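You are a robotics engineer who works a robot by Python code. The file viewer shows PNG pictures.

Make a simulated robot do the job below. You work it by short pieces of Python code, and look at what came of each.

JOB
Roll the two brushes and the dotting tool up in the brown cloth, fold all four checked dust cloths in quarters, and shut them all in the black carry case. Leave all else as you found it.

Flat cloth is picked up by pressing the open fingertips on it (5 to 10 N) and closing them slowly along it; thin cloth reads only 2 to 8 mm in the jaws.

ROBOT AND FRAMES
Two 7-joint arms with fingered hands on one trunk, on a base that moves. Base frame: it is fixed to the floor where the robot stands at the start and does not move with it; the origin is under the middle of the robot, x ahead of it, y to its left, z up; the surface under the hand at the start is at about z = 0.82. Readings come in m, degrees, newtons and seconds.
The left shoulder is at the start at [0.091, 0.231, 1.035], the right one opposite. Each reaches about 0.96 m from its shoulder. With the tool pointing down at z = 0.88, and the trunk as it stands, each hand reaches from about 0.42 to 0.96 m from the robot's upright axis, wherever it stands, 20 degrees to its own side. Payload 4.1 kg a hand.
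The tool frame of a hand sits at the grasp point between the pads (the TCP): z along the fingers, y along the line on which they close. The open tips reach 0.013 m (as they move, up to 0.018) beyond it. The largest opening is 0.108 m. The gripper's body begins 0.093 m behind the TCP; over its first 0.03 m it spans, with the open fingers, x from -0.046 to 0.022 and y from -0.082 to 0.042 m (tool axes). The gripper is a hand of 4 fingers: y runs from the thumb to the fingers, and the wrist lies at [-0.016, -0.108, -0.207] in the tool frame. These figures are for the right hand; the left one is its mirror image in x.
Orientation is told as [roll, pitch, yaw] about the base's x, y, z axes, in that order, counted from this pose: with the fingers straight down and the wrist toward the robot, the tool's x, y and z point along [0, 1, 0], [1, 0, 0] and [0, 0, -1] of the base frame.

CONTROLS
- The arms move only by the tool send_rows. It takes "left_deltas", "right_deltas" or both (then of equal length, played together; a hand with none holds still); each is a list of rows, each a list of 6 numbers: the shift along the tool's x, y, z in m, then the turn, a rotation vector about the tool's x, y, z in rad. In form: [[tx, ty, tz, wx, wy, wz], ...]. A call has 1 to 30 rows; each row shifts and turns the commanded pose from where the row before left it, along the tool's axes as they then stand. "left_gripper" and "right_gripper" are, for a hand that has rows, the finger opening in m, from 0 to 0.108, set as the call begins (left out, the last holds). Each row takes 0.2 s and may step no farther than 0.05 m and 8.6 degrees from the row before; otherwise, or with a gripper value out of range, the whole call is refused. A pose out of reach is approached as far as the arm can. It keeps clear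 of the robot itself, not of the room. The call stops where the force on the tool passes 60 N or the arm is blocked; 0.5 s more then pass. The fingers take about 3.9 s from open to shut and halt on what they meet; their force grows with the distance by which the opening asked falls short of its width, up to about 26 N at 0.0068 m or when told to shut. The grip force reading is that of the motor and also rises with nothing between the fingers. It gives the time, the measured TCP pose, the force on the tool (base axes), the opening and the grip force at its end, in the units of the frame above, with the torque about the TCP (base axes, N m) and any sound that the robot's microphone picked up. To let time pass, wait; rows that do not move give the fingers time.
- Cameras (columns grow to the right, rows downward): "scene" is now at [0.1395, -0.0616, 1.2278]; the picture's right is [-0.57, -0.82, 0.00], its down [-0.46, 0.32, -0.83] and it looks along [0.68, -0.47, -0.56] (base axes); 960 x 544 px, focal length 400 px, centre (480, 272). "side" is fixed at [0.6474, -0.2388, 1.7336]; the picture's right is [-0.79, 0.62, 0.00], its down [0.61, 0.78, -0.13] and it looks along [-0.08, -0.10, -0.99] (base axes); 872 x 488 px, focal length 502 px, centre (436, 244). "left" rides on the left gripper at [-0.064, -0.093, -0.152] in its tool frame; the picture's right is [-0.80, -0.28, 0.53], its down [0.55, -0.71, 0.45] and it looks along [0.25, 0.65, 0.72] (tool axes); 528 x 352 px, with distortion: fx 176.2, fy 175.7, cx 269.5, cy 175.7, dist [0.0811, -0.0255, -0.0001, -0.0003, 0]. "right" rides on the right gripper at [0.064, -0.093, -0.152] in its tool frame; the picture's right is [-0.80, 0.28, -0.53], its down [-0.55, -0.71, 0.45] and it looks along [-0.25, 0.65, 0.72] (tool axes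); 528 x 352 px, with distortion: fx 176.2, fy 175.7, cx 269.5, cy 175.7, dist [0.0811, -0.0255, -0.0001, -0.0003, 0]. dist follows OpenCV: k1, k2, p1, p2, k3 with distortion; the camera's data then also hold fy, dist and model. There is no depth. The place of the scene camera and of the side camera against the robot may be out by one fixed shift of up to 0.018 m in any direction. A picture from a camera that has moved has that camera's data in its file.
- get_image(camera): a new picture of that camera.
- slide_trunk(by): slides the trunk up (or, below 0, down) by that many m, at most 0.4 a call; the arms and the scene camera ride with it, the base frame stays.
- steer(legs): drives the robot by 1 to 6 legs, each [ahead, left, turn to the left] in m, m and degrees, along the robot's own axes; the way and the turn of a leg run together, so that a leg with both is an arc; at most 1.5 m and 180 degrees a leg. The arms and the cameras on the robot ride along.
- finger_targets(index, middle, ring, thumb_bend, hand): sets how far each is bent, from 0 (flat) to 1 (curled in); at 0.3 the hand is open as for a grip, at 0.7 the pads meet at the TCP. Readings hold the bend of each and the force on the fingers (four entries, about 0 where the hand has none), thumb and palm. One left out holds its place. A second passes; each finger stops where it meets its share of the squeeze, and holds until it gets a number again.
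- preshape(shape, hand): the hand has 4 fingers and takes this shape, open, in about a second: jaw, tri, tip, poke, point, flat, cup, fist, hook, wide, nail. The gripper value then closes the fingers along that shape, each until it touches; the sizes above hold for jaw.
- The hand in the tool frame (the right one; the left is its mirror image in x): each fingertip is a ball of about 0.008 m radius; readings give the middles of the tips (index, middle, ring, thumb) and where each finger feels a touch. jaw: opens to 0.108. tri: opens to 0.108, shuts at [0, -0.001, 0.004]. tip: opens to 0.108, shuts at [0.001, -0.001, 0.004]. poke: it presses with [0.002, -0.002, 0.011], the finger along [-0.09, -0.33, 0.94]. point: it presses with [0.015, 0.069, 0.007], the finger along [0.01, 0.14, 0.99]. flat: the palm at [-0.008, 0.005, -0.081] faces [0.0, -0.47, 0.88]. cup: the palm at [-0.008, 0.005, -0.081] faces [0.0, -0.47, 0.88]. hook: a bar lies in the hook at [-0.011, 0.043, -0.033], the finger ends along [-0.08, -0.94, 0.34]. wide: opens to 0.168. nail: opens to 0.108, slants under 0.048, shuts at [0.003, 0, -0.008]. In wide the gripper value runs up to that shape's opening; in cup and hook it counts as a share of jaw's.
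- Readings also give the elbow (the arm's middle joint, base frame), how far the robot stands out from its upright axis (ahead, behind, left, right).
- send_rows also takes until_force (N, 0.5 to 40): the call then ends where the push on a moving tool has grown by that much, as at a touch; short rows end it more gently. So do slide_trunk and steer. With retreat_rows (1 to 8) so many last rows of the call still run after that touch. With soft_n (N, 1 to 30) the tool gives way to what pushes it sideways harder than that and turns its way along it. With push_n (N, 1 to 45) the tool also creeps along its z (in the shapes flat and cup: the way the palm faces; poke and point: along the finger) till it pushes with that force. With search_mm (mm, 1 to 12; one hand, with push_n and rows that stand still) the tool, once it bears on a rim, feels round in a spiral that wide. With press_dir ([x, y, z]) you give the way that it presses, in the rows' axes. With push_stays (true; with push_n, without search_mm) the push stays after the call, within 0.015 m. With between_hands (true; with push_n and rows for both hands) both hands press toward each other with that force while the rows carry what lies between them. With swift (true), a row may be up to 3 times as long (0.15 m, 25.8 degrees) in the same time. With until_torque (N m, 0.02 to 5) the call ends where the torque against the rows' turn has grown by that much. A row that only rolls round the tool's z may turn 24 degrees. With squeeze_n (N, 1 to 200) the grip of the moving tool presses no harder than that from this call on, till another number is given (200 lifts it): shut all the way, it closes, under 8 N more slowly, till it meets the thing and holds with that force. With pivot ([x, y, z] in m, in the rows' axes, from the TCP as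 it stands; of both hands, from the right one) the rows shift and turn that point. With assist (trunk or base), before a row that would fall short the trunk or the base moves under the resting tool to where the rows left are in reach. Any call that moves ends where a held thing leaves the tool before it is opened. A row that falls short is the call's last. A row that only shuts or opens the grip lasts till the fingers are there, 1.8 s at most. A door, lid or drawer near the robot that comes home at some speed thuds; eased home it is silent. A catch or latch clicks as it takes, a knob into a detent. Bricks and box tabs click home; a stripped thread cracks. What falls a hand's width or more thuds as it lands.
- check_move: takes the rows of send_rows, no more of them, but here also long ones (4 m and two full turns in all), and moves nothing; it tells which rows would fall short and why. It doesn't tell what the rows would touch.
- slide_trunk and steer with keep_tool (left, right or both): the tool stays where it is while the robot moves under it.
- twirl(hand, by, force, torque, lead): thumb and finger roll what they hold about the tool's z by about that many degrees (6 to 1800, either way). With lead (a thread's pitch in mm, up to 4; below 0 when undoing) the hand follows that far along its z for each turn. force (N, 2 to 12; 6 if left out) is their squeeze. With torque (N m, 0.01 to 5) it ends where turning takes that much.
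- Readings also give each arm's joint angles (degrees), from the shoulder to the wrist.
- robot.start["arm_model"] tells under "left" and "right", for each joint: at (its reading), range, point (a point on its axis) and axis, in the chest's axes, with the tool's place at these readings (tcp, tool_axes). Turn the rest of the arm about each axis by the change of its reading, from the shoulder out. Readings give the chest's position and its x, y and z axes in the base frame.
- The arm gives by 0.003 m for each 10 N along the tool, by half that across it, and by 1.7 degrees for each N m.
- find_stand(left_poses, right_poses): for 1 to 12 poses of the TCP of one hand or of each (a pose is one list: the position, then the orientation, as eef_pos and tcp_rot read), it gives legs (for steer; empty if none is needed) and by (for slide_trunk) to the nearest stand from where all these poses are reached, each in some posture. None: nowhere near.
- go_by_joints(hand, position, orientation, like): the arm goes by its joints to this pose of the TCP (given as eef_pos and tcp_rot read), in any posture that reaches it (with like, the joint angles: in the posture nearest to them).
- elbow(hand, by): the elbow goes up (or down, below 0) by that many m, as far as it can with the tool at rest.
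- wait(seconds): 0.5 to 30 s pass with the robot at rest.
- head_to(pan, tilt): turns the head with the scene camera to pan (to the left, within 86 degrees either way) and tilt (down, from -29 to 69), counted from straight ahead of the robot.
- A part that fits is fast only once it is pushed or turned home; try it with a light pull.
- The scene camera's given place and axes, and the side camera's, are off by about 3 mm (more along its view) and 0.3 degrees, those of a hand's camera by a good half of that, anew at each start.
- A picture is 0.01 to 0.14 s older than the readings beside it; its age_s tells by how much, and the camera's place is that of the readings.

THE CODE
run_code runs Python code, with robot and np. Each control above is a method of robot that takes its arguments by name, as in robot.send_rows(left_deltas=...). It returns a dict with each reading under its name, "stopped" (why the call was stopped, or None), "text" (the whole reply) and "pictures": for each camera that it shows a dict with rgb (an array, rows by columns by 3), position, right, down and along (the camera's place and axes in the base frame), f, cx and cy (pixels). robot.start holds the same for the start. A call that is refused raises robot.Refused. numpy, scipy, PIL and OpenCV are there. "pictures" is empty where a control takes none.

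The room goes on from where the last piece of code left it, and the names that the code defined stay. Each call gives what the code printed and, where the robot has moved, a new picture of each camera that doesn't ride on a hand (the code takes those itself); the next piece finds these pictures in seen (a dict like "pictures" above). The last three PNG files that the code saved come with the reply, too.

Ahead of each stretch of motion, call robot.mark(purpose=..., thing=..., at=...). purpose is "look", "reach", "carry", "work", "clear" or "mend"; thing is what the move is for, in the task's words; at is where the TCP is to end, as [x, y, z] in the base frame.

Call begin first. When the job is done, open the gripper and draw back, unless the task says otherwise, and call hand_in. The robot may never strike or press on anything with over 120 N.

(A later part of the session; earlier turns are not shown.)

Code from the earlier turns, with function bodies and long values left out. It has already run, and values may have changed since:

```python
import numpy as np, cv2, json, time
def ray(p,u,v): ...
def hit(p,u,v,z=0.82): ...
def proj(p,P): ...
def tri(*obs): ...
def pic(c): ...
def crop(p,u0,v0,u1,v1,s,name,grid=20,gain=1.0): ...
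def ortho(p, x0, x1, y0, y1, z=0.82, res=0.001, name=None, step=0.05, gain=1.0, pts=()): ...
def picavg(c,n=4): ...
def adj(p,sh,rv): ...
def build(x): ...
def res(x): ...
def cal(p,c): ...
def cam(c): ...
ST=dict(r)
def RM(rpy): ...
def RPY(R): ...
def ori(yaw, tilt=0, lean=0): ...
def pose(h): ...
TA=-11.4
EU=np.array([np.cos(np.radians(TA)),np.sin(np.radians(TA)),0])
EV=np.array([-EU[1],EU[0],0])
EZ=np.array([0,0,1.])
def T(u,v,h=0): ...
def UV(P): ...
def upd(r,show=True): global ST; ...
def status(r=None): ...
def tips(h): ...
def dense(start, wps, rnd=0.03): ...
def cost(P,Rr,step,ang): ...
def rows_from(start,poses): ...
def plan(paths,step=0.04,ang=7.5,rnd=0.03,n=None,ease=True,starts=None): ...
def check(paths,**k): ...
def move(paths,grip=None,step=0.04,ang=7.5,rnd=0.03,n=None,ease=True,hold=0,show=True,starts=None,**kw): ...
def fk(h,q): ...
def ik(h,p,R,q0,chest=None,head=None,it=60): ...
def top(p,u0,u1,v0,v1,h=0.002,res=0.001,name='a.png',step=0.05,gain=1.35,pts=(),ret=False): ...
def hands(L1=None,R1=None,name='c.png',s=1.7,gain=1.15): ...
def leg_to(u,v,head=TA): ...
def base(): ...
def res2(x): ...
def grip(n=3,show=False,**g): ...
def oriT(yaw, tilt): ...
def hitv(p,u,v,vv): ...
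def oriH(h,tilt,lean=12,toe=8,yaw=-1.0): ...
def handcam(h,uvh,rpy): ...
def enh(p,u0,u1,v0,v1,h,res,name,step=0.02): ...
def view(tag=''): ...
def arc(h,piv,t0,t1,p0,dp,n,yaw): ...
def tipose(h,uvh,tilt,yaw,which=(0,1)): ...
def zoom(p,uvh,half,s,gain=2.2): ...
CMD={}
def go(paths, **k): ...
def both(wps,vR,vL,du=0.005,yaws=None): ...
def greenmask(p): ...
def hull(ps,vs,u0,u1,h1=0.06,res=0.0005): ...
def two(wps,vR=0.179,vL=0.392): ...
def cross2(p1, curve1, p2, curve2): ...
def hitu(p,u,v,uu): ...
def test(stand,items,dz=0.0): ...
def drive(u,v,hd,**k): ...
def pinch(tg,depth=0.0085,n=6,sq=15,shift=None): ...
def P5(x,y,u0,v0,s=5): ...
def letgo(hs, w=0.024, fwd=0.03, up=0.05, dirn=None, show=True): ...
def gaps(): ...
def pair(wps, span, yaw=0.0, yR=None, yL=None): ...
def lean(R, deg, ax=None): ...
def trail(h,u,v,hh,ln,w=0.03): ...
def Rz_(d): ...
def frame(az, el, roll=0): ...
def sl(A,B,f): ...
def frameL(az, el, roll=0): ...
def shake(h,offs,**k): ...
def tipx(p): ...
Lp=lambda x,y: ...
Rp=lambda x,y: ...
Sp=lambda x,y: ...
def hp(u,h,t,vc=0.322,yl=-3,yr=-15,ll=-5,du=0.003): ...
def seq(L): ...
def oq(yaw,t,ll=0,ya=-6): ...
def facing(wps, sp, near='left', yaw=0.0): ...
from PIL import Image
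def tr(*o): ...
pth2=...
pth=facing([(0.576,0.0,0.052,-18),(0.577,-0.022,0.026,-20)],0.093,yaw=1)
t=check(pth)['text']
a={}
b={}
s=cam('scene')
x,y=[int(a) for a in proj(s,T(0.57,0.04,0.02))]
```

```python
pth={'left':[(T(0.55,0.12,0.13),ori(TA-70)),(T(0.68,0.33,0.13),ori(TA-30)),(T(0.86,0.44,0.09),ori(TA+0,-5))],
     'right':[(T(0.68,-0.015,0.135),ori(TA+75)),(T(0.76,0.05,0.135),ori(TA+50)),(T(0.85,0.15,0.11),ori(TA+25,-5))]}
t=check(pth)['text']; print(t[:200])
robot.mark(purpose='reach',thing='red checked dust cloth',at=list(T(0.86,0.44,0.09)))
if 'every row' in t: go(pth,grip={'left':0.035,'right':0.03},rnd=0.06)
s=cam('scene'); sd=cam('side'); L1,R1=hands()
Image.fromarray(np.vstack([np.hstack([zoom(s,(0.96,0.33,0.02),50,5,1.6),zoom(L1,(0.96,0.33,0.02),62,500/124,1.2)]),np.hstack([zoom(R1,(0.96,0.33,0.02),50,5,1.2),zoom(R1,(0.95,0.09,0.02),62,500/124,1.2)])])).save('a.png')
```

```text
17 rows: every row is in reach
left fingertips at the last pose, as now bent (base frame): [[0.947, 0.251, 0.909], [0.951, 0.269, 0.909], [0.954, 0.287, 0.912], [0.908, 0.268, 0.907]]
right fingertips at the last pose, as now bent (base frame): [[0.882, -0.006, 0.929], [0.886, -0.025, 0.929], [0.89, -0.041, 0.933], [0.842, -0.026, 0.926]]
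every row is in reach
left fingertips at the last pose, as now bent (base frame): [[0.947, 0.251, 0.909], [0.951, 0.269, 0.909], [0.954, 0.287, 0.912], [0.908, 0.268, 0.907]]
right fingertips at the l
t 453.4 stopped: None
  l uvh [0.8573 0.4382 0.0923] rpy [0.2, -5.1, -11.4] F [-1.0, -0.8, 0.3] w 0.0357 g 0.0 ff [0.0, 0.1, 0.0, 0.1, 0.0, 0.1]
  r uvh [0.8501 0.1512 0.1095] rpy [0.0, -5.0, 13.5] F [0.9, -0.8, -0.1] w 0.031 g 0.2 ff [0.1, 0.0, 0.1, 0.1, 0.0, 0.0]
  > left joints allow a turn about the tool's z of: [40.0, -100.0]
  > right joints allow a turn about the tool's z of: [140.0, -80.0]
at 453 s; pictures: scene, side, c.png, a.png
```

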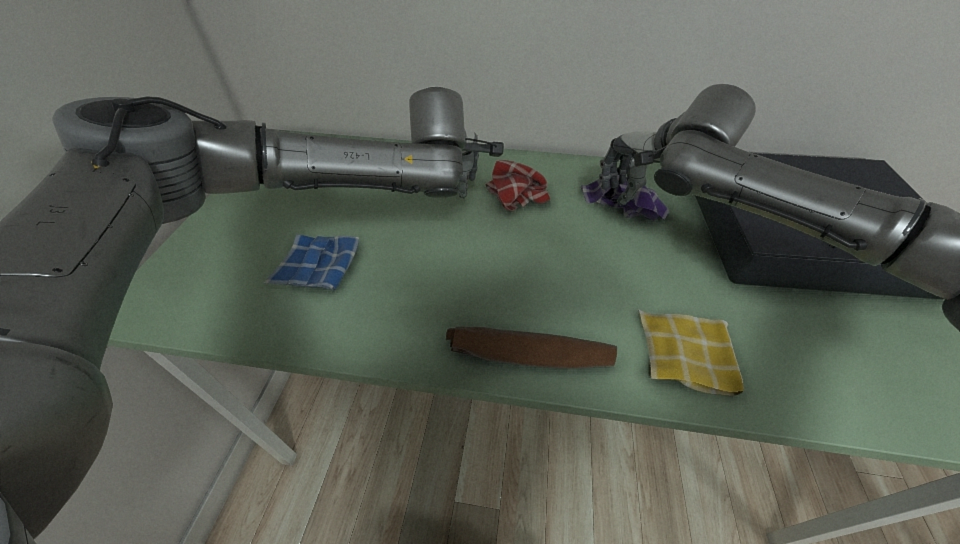

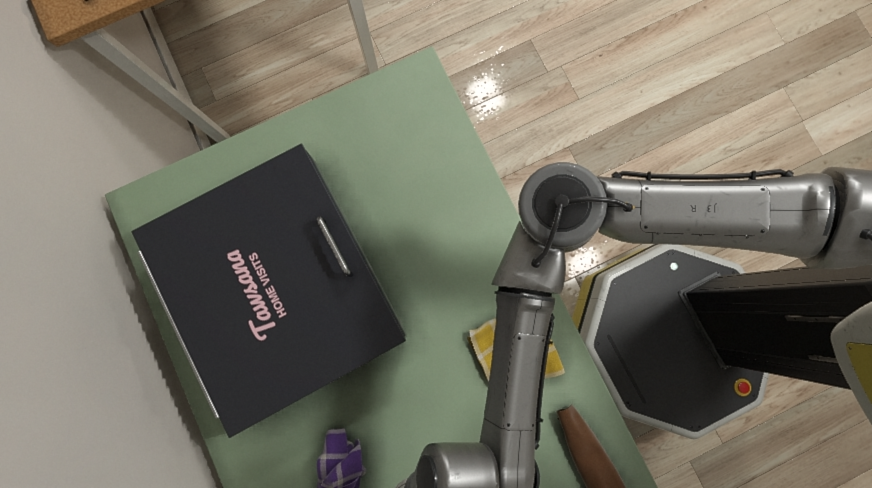

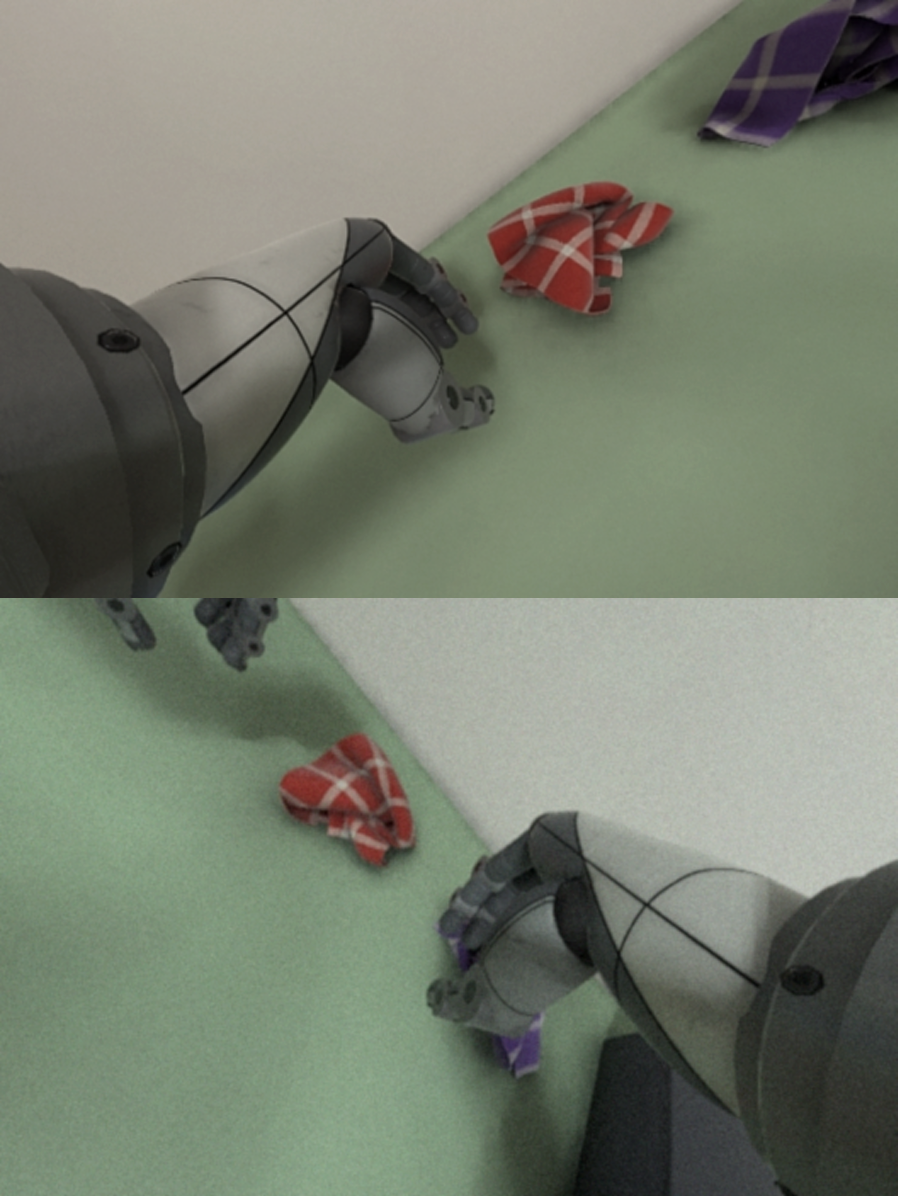

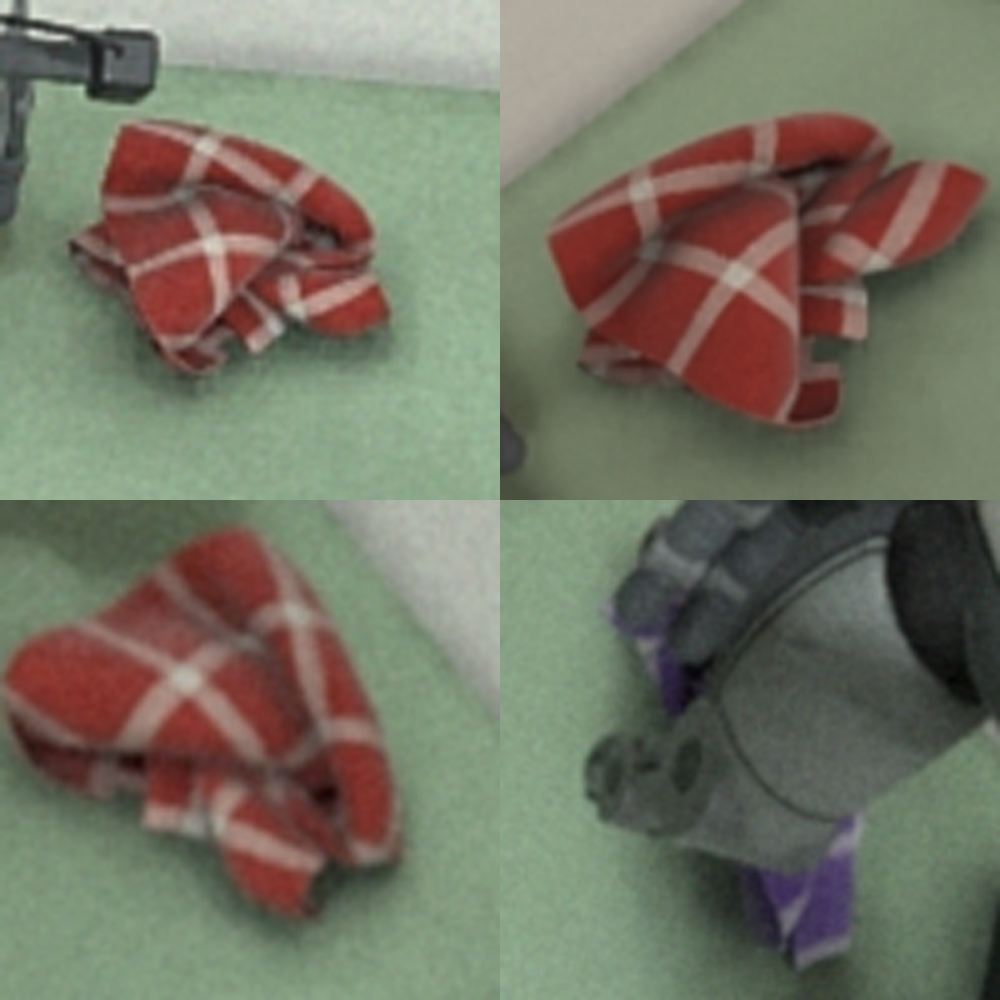

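```python
crop(L1,280,98,400,198,8,'a.png',grid=10,gain=1.5)
crop(R1,155,70,255,165,9,'b.png',grid=10,gain=1.3)
crop(s,478,150,558,220,11,'c.png',grid=10,gain=1.8)
```

```text
at 453 s; pictures: a.png, b.png, c.png
```

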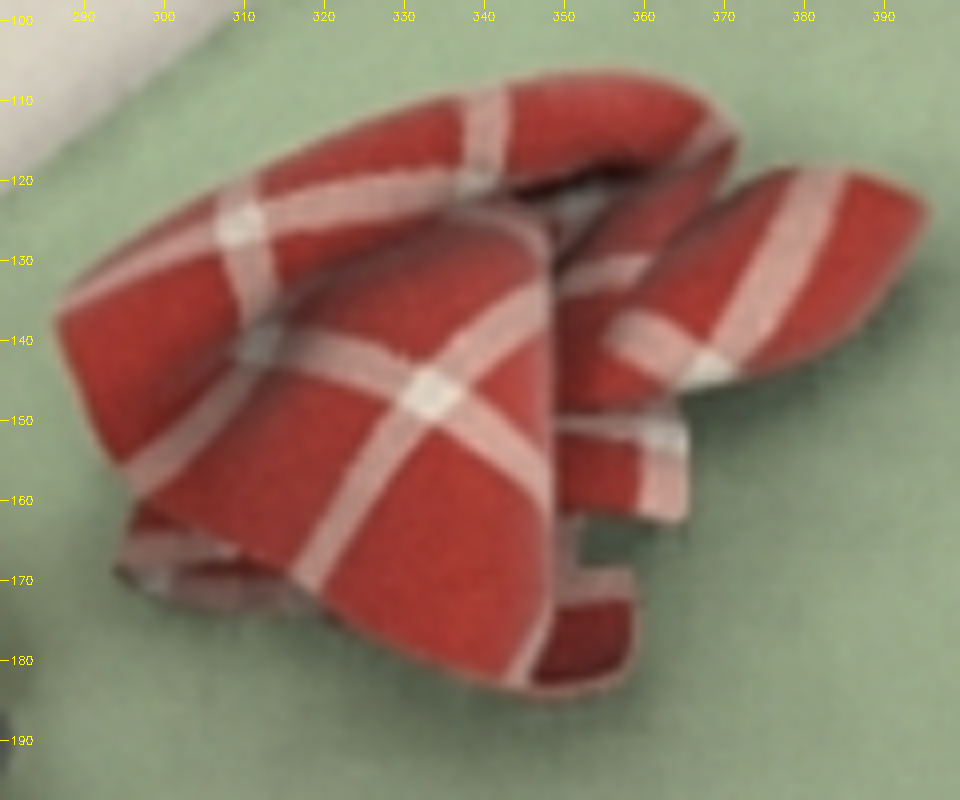

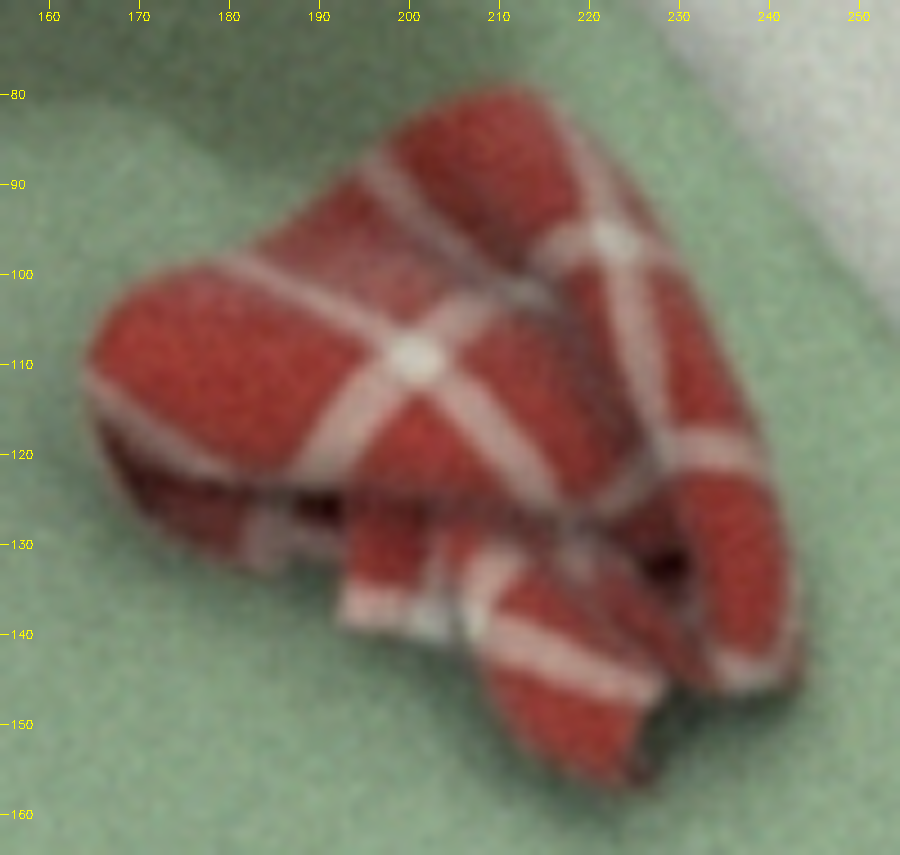

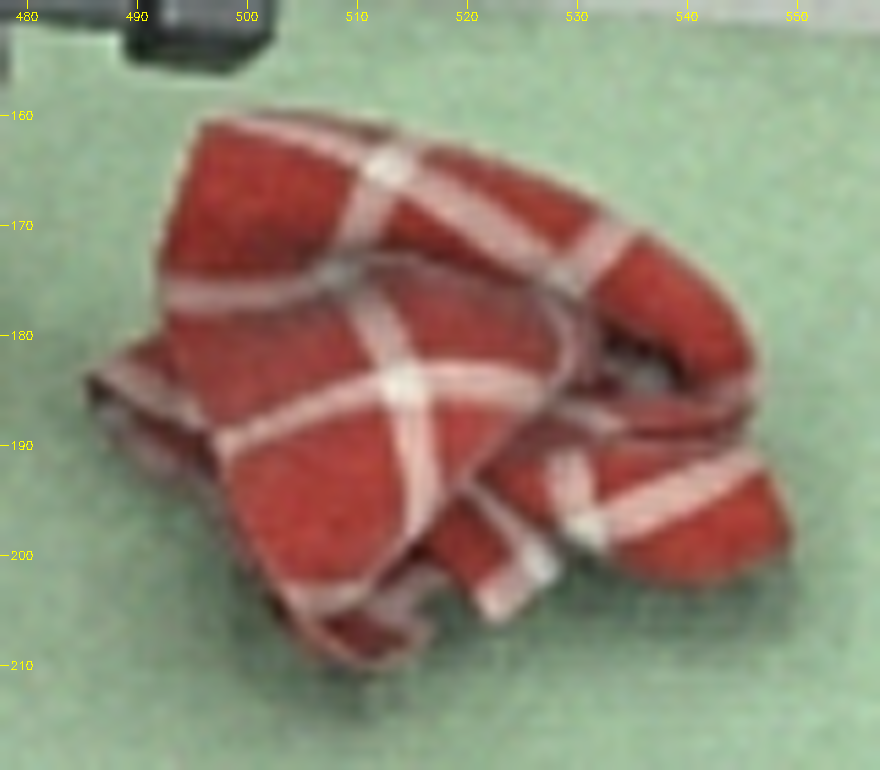

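```python
print('corner'); tr((L1,358.5,168.5),(R1,185,133),(s,516.5,206.5))
print('edge stripe1'); tr((L1,344,182.5),(R1,164,111),(s,503.5,203.5))
print('edge stripe2'); tr((L1,318,171),(R1,180,98.5),(s,497.5,190))
print('edge stripe3'); tr((L1,296,159),(R1,195.5,87),(s,492.5,176.5))
print('edge stripe4'); tr((L1,287,136),(R1,216,80.5),(s,498,160.5))
print('cross'); tr((L1,333.5,147),(R1,200.5,109.5),(s,514,184.5))
print('tab'); tr((L1,365,162.5),(R1,192.5,139),(s,522.5,206))
print('lobe'); tr((L1,395.5,124),(R1,225,157),(s,549.5,199))
print('left'); tr((L1,294,168.5),(s,485.5,184))
print('fold'); tr((L1,348,158),(R1,189.5,122),(s,516,198))
```

```text
corner
[0.906 0.334 0.006] [0.0022 0.0004 0.0024]
edge stripe1
[0.884 0.362 0.029] [0.002  0.0011 0.0022]
edge stripe2
[0.919 0.38  0.034] [0.0016 0.0013 0.0013]
edge stripe3
[0.959 0.397 0.041] [0.001  0.002  0.0012]
edge stripe4
[0.99  0.388 0.064] [0.0006 0.0016 0.0019]
cross
[0.931 0.345 0.045] [0.0015 0.0009 0.0018]
tab
[0.912 0.322 0.003] [0.0016 0.0008 0.0019]
lobe
[0.932 0.264 0.015] [0.0017 0.0021 0.0028]
left
[ 0.985  0.414 -0.002] [0.0014 0.0014]
fold
[0.913 0.338 0.026] [0.0034 0.0009 0.0031]
at 453 s; pictures: none, as the robot has not moved
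```

```python
ims=[]
for p,g in ((L1,1.5),(R1,1.3),(s,1.8)):
    top(p,0.84,1.04,0.24,0.44,h=0.022,res=0.0004,name='a.png',step=0.02,gain=g); ims.append(np.array(Image.open('a.png')))
Image.fromarray(np.hstack(ims)).save('a.png')
```

```text
at 453 s; pictures: a.png
```

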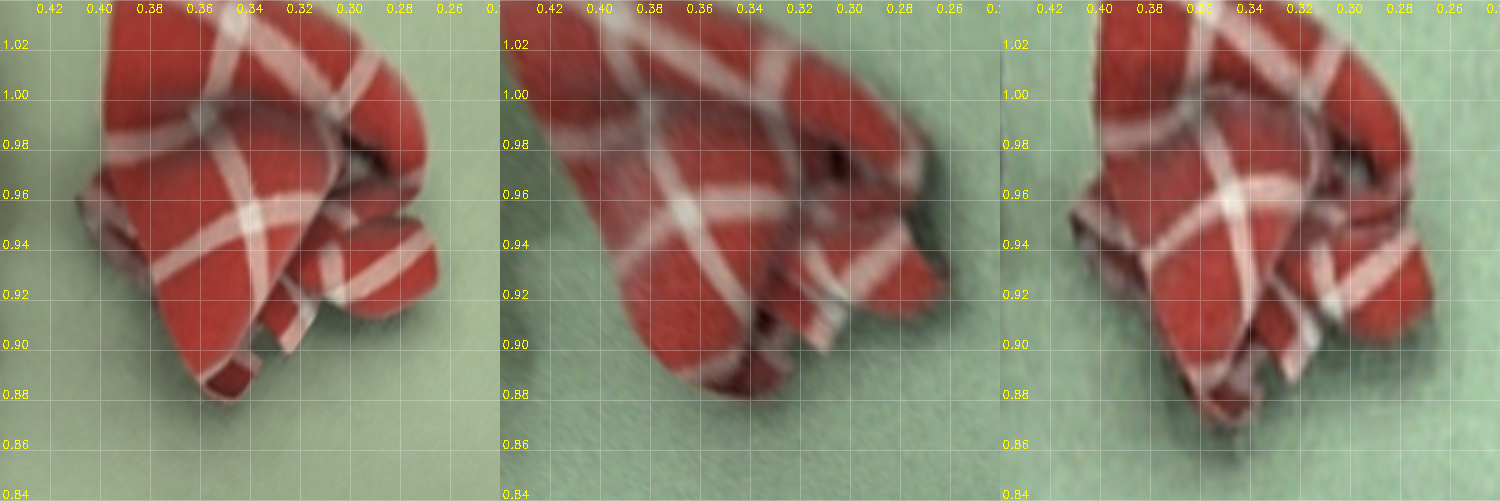

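```python
Rl=ori(TA+35)
pth={'left':[(T(0.885,0.375,0.075),ori(TA+25)),(T(0.897,0.350,0.05),Rl)]}
t=check({'left':pth['left']+[(T(0.897,0.35,0.01),Rl)]})['text']; print(t[:60])
robot.mark(purpose='reach',thing='red checked dust cloth',at=list(T(0.897,0.35,0.0105)))
go(pth,grip={'left':0.032},step=0.025,show=False)
pinch({'left':(0.897,0.350,Rl)},depth=0.0105,n=6)
s=cam('scene'); L1,R1=hands()
Image.fromarray(np.hstack([zoom(s,(0.92,0.34,0.02),50,5,1.6),zoom(L1,(0.92,0.34,0.02),62,500/124,1.2),zoom(R1,(0.92,0.34,0.02),50,5,1.2)])).save('a.png')
```

```text
7 rows: every row is in reach
left fingertips at the last pose, as now bent (base frame): [[0.975, 0.169, 0.827], [0.968, 0.186, 0.827], [0.962, 0.202, 0.83], [0.926, 0.158, 0.828]]
every row is in reach
left fingertips at the last pose, as n
t 457.5 stopped: None
  l uvh [0.8955 0.3485 0.0155] rpy [0.1, -0.6, 23.7] F [-1.0, -1.9, 7.0] w 0.0301 g 0.0 ff [0.0, 0.0, 0.0, 0.0, 0.0, 0.1]
  r uvh [0.8497 0.1504 0.1099] rpy [0.0, -5.0, 13.5] F [0.3, -0.5, -1.4] w 0.031 g 0.1 ff [0.1, 0.0, 0.1, 0.1, 0.0, 0.1]
  > left joints allow a turn about the tool's z of: [70.0, -20.0]
t 460.7 stopped: None
  l uvh [0.8958 0.3482 0.0157] rpy [0.1, -0.5, 23.7] F [-1.4, -0.5, 7.3] w 0.0 g 15.6 ff [0.0, 0.0, 0.1, 0.0, 0.0, 0.0]
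  r uvh [0.8498 0.1505 0.1097] rpy [0.0, -5.0, 13.5] F [2.3, 0.2, -3.5] w 0.031 g 0.1 ff [0.1, 0.0, 0.1, 0.0, 0.1, 0.0]
  > left joints allow a turn about the tool's z of: [70.0, -20.0]
  gap left 0.0147
at 461 s; pictures: scene, side, c.png, a.png
```

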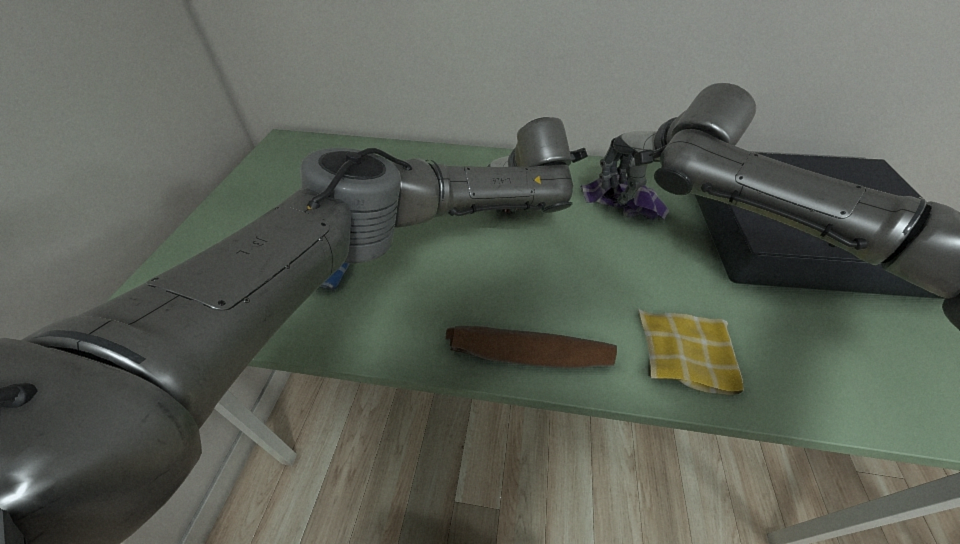

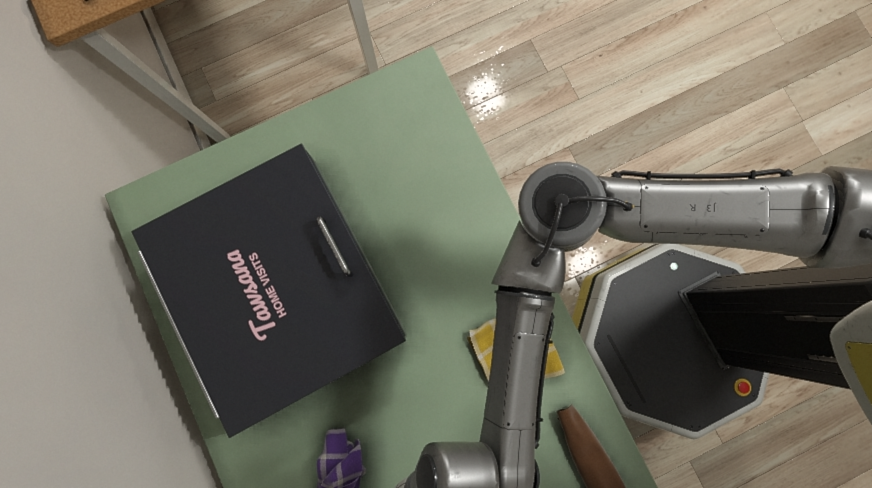

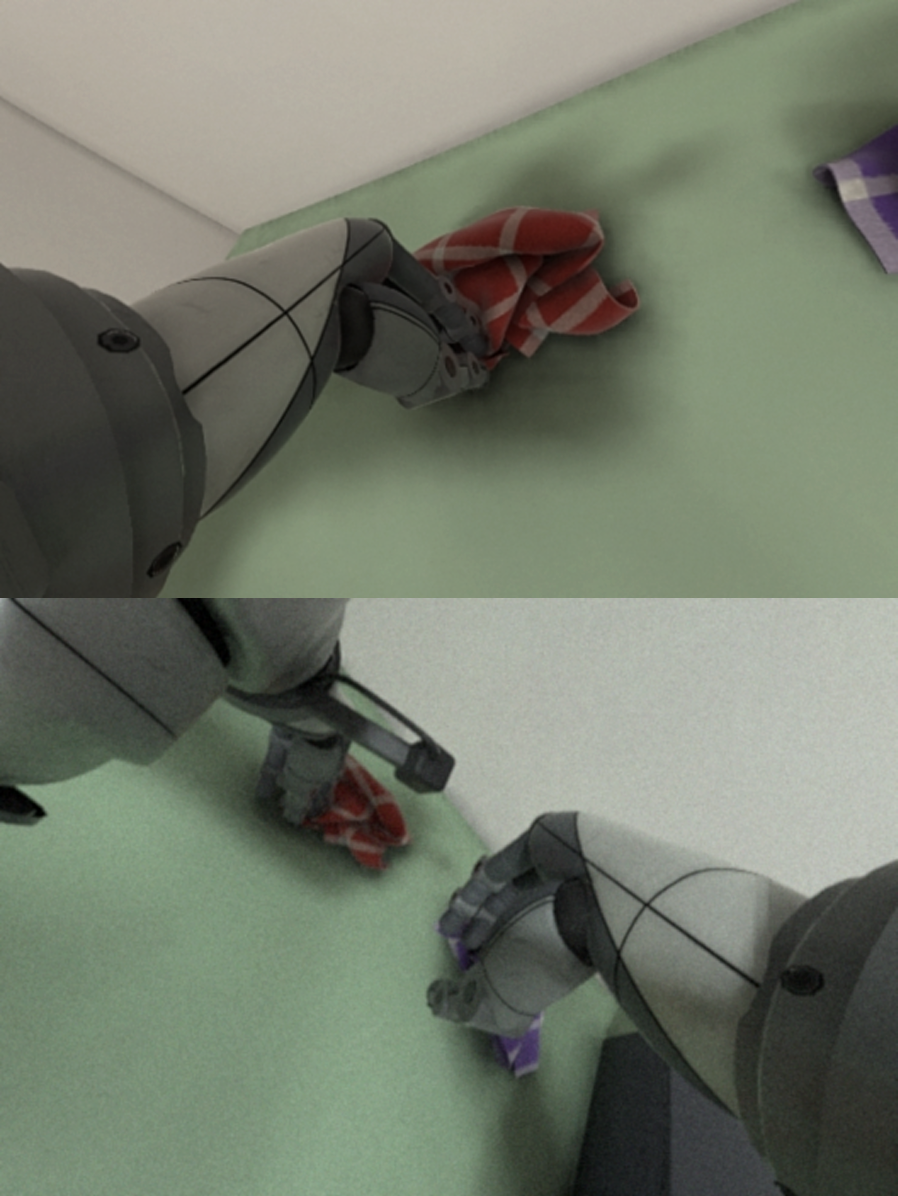

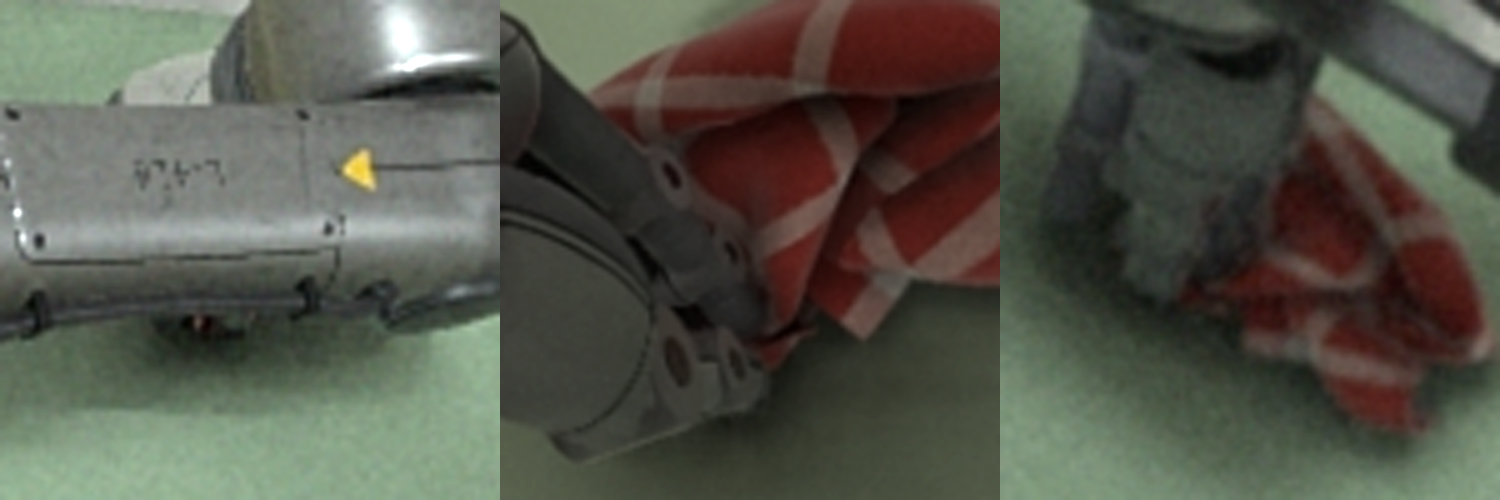

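```python
Rr=frame(50,-25)
R0r=pose('right')[1]
pth={'left':[(T(0.89,0.352,0.12),ori(TA+30)),(T(0.85,0.365,0.26),ori(TA+12,-8)),(T(0.78,0.38,0.375),ori(TA-10,-20))],
     'right':[(T(0.80,0.14,0.14),sl(R0r,Rr,0.3)),(T(0.74,0.16,0.16),sl(R0r,Rr,0.65)),(T(0.69,0.20,0.17),Rr)]}
t=check(pth)['text']; print(t[:200])
test((0.069,0.3,0.3),[('right',(0.69,0.2,0.17),Rr),('left',(0.78,0.38,0.375),ori(TA-10,-20))])
```

```text
13 rows: every row is in reach
left fingertips at the last pose, as now bent (base frame): [[0.843, 0.209, 1.191], [0.85, 0.226, 1.19], [0.85, 0.246, 1.192], [0.832, 0.221, 1.186]]
right fingertips at the last pose, as now bent (base frame): [[0.737, 0.047, 0.996], [0.73, 0.041, 0.98], [0.721, 0.034, 0.966], [0.703, 0.079, 0.988]]
every row is in reach
left fingertips at the last pose, as now bent (base frame): [[0.843, 0.209, 1.191], [0.85, 0.226, 1.19], [0.85, 0.246, 1.192], [0.832, 0.221, 1.186]]
right fingertips at the last
   r (0.69, 0.2, 0.17) [13, 11, -26, 129, -11, -70, 99] err 0.000 margin 15 elbow [0.27 0.01 0.01]
   l (0.78, 0.38, 0.375) [93, 56, -75, 115, 48, -71, 79] err 0.000 margin 28 elbow [0.48 0.74 0.48]
at 461 s; pictures: scene, side
```

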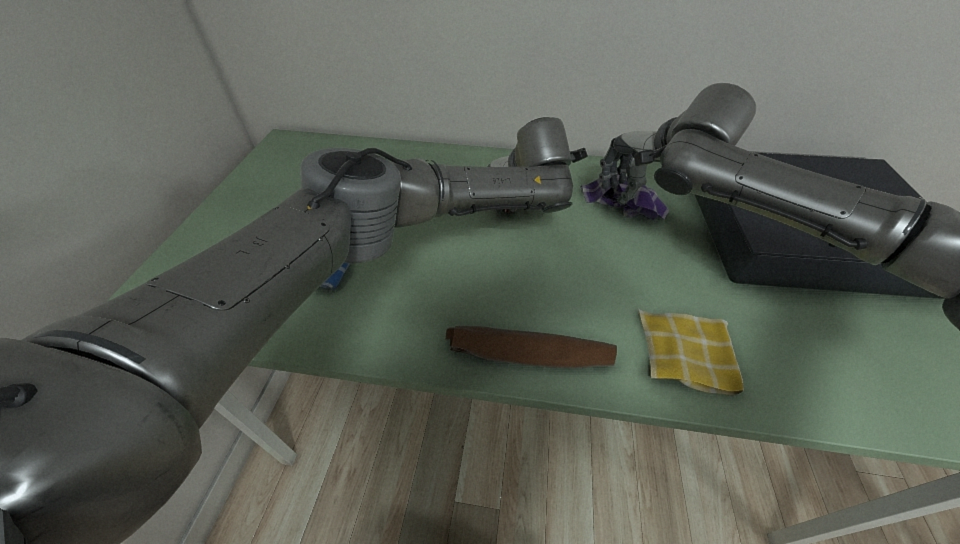

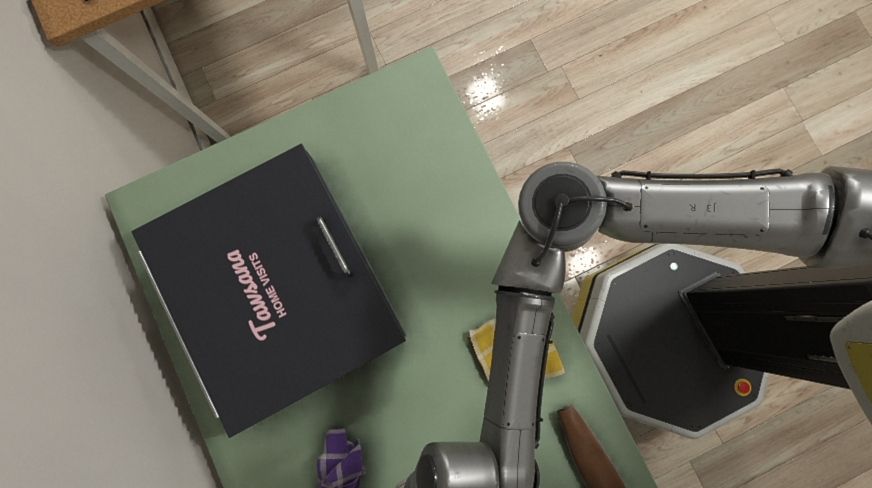

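```python
test((0.069,0.3,0.3),[('right',(0.76,0.18,0.17),frame(75,-30)),('right',(0.78,0.19,0.17),frame(90,-30)),('right',(0.75,0.19,0.17),frame(70,-45)),('right',(0.78,0.35,0.13),frame(90,0)),('right',(0.78,0.35,0.13),frame(110,0)),('right',(0.78,0.35,0.13),frame(60,0)),('right',(0.78,0.35,0.13),frame(30,0))])
print(ST['right_joint angles'], UV(np.array(ST['right_elbow'])) if 'right_elbow' in ST else [k for k in ST])
```

```text
r (0.76, 0.18, 0.17) [27, 37, -26, 116, 34, -52, 88] err 0.000 margin 27 elbow [ 0.35 -0.14  0.11]
   r (0.78, 0.19, 0.17) [40, 50, -39, 106, 63, -35, 73] err 0.000 margin 37 elbow [ 0.39 -0.19  0.21]
   r (0.75, 0.19, 0.17) [35, 40, -35, 120, 26, -70, 97] err 0.000 margin 23 elbow [ 0.39 -0.14  0.15]
   r (0.78, 0.35, 0.13) [34, 25, -41, 93, 61, -11, 71] err 0.000 margin 48 elbow [ 0.39 -0.06  0.1 ]
   r (0.78, 0.35, 0.13) [38, 12, -12, 75, 98, -55, 23] err 0.000 margin 34 elbow [0.42 0.02 0.1 ]
   r (0.78, 0.35, 0.13) [16, -6, -23, 92, -18, -20, 108] err 0.000 margin 16 elbow [0.28 0.12 0.02]
   r (0.78, 0.35, 0.13) [21, -7, -34, 80, -75, -49, 167] err 0.000 margin 4 elbow [0.3  0.14 0.03]
[64.2, 47.9, -64.6, 92.5, 52.2, -52.5, 39.9] [ 0.4766 -0.1375  0.3025]
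at 461 s; pictures: none, as the robot has not moved
```

```python
Rr=frame(85,-28)
pth={'left':[(T(0.89,0.352,0.12),ori(TA+30)),(T(0.85,0.365,0.26),ori(TA+12,-8)),(T(0.78,0.38,0.375),ori(TA-10,-20))],
     'right':[(T(0.83,0.14,0.13),sl(R0r,Rr,0.3)),(T(0.80,0.15,0.155),sl(R0r,Rr,0.65)),(T(0.77,0.19,0.17),Rr)]}
t=check(pth)['text']; print(t[:60])
robot.mark(purpose='work',thing='red checked dust cloth',at=list(T(0.78,0.38,0.375)))
go(pth,step=0.03,rnd=0.06); gaps()
upd(robot.wait(seconds=2.0),show=False)
s=cam('scene'); L1,R1=hands()
x,y=[int(a) for a in proj(s,T(0.78,0.38,0.2))]
crop(s,x-70,y-100,x+70,y+100,5,'a.png',gain=1.7)
```

```text
11 rows: every row is in reach
left fingertips at the last pose, as now bent (base frame): [[0.843, 0.209, 1.191], [0.85, 0.226, 1.19], [0.85, 0.246, 1.192], [0.832, 0.221, 1.185]]
right fingertips at the last pose, as now bent (base frame): [[0.817, 0.036, 0.996], [0.814, 0.026, 0.98], [0.811, 0.015, 0.966], [0.771, 0.042, 0.988]]
every row is in reach
left fingertips at the last pose, as n
t 464.2 stopped: None
  l uvh [0.7759 0.3768 0.3764] rpy [0.7, -20.3, -21.6] F [0.4, 0.1, -1.5] w 0.0 g 15.2 ff [0.0, 0.0, 0.0, 0.1, 0.0, 0.0]
  r uvh [0.7704 0.1902 0.1694] rpy [62.1, 0.1, -16.5] F [-0.2, 2.2, -3.0] w 0.031 g 0.1 ff [0.0, 0.0, 0.1, 0.0, 0.0, 0.0]
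  > left joints allow a turn about the tool's z of: [220.0, -110.0]
  > right joints allow a turn about the tool's z of: [130.0, -30.0]
gaps {'left': (0.0136, 15.2), 'right': (0.0442, 0.1)}
at 467 s; pictures: scene, side, c.png, a.png
```

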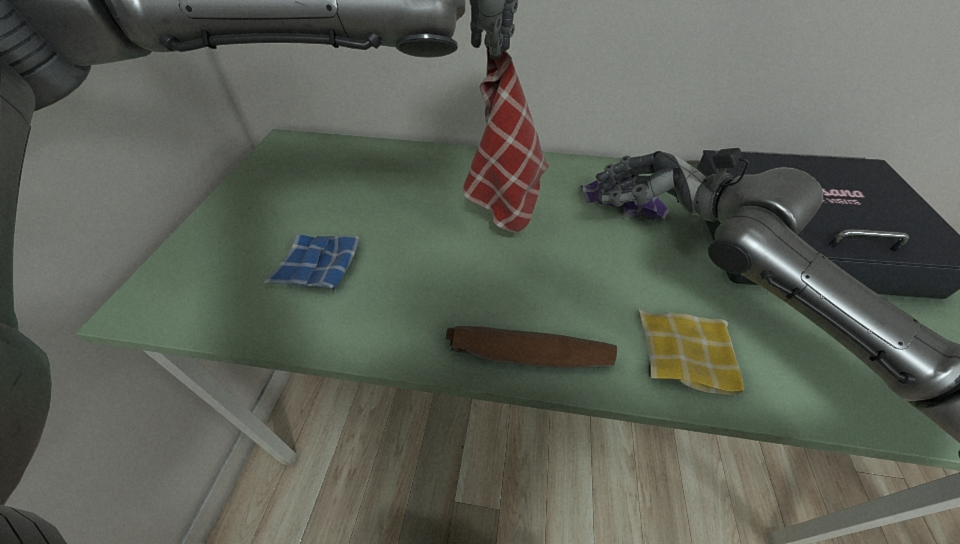

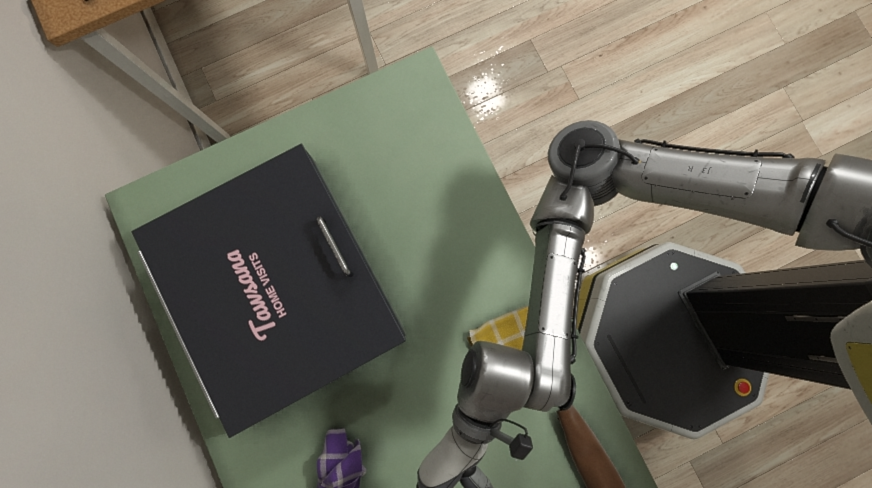

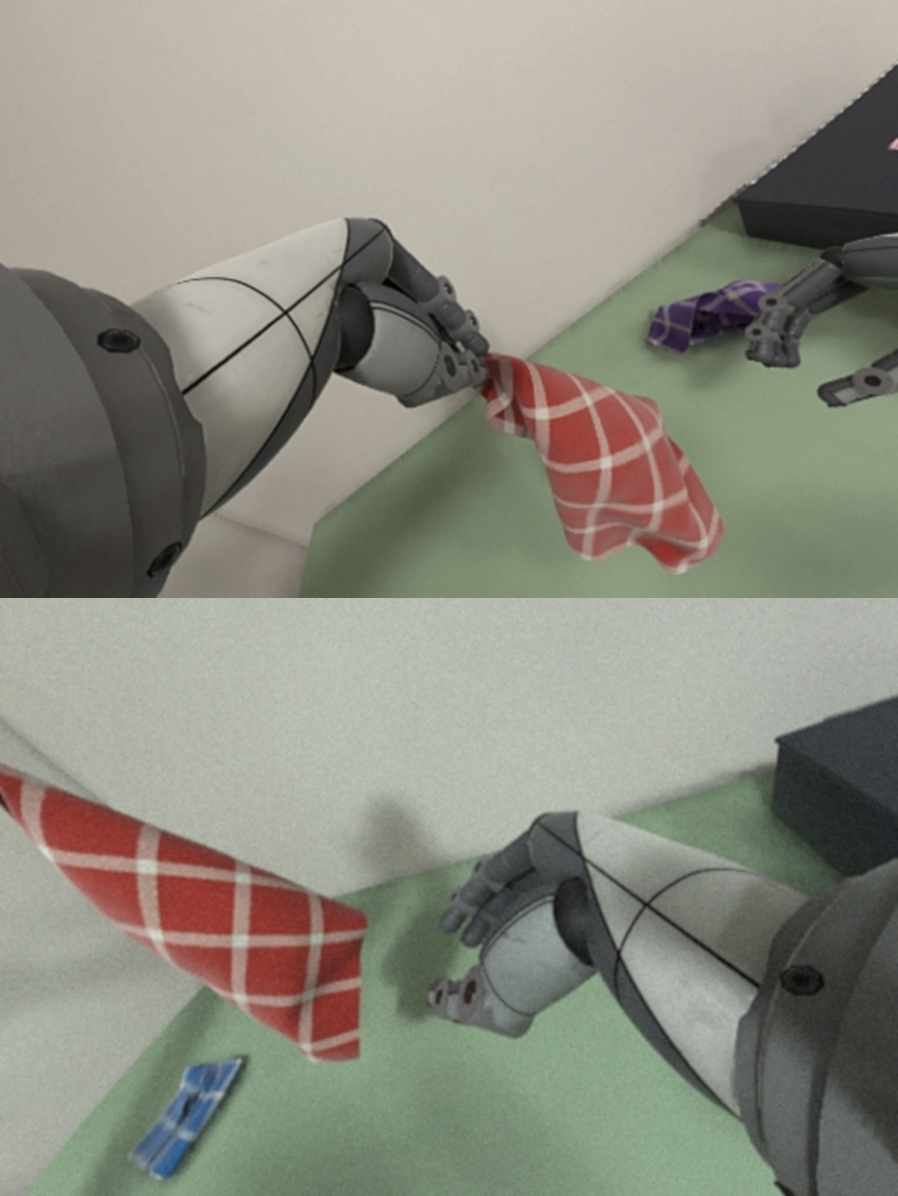

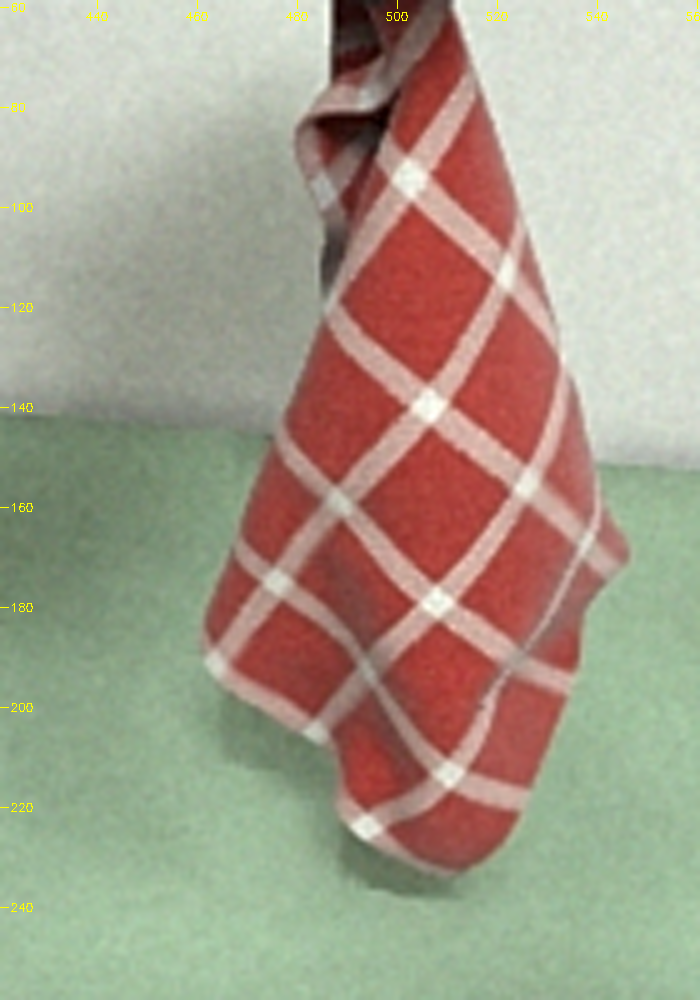

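```python
Rr=frame(88,-3)
pth={'left':[(T(0.78,0.38,0.485),ori(TA-10,-24))],'right':[(T(0.775,0.255,0.165),Rr)]}
t=check(pth)['text']; print(t[:60])
test((0.069,0.3,0.3),[('right',(0.775,0.255,0.165),Rr),('right',(0.775,0.36,0.15),Rr)])
robot.mark(purpose='reach',thing='red checked dust cloth',at=list(T(0.775,0.255,0.165)))
go(pth,step=0.018,ang=5)
print(UV(np.array(ST['right_elbow'])))
s=cam('scene'); L1,R1=hands()
x,y=[int(a) for a in proj(s,T(0.78,0.37,0.2))]
crop(s,x-70,y-70,x+70,y+70,6,'a.png',gain=1.7)
```

```text
5 rows: every row is in reach
left fingertips at the last pose, as now bent (base frame): [[0.844, 0.207, 1.305], [0.85, 0.225, 1.303], [0.85, 0.245, 1.305], [0.835, 0.219, 1.299]]
right fingertips at the last pose, as now bent (base frame): [[0.834, 0.097, 0.994], [0.833, 0.095, 0.975], [0.832, 0.09, 0.958], [0.789, 0.105, 0.984]]
every row is in reach
left fingertips at the last pose, as n
   r (0.775, 0.255, 0.165) [32, 38, -37, 102, 64, -14, 75] err 0.000 margin 41 elbow [ 0.37 -0.13  0.13]
   r (0.775, 0.36, 0.15) [31, 20, -35, 97, 46, -21, 79] err 0.000 margin 42 elbow [ 0.38 -0.03  0.08]
t 469.6 stopped: None
  l uvh [0.7754 0.3772 0.4865] rpy [0.5, -24.2, -21.5] F [-1.5, -1.2, -0.5] w 0.0 g 14.9 ff [0.0, 0.1, 0.0, 0.0, 0.0, 0.1]
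  r uvh [0.7753 0.256  0.1641] rpy [87.2, 0.0, -13.4] F [-0.6, 0.3, -3.0] w 0.031 g 0.1 ff [0.1, 0.0, 0.1, 0.1, 0.0, 0.1]
  > left joints allow a turn about the tool's z of: [150.0, -150.0]
  > right joints allow a turn about the tool's z of: [160.0, -110.0]
[ 0.3717 -0.1383  0.1305]
at 471 s; pictures: scene, side, c.png, a.png
```

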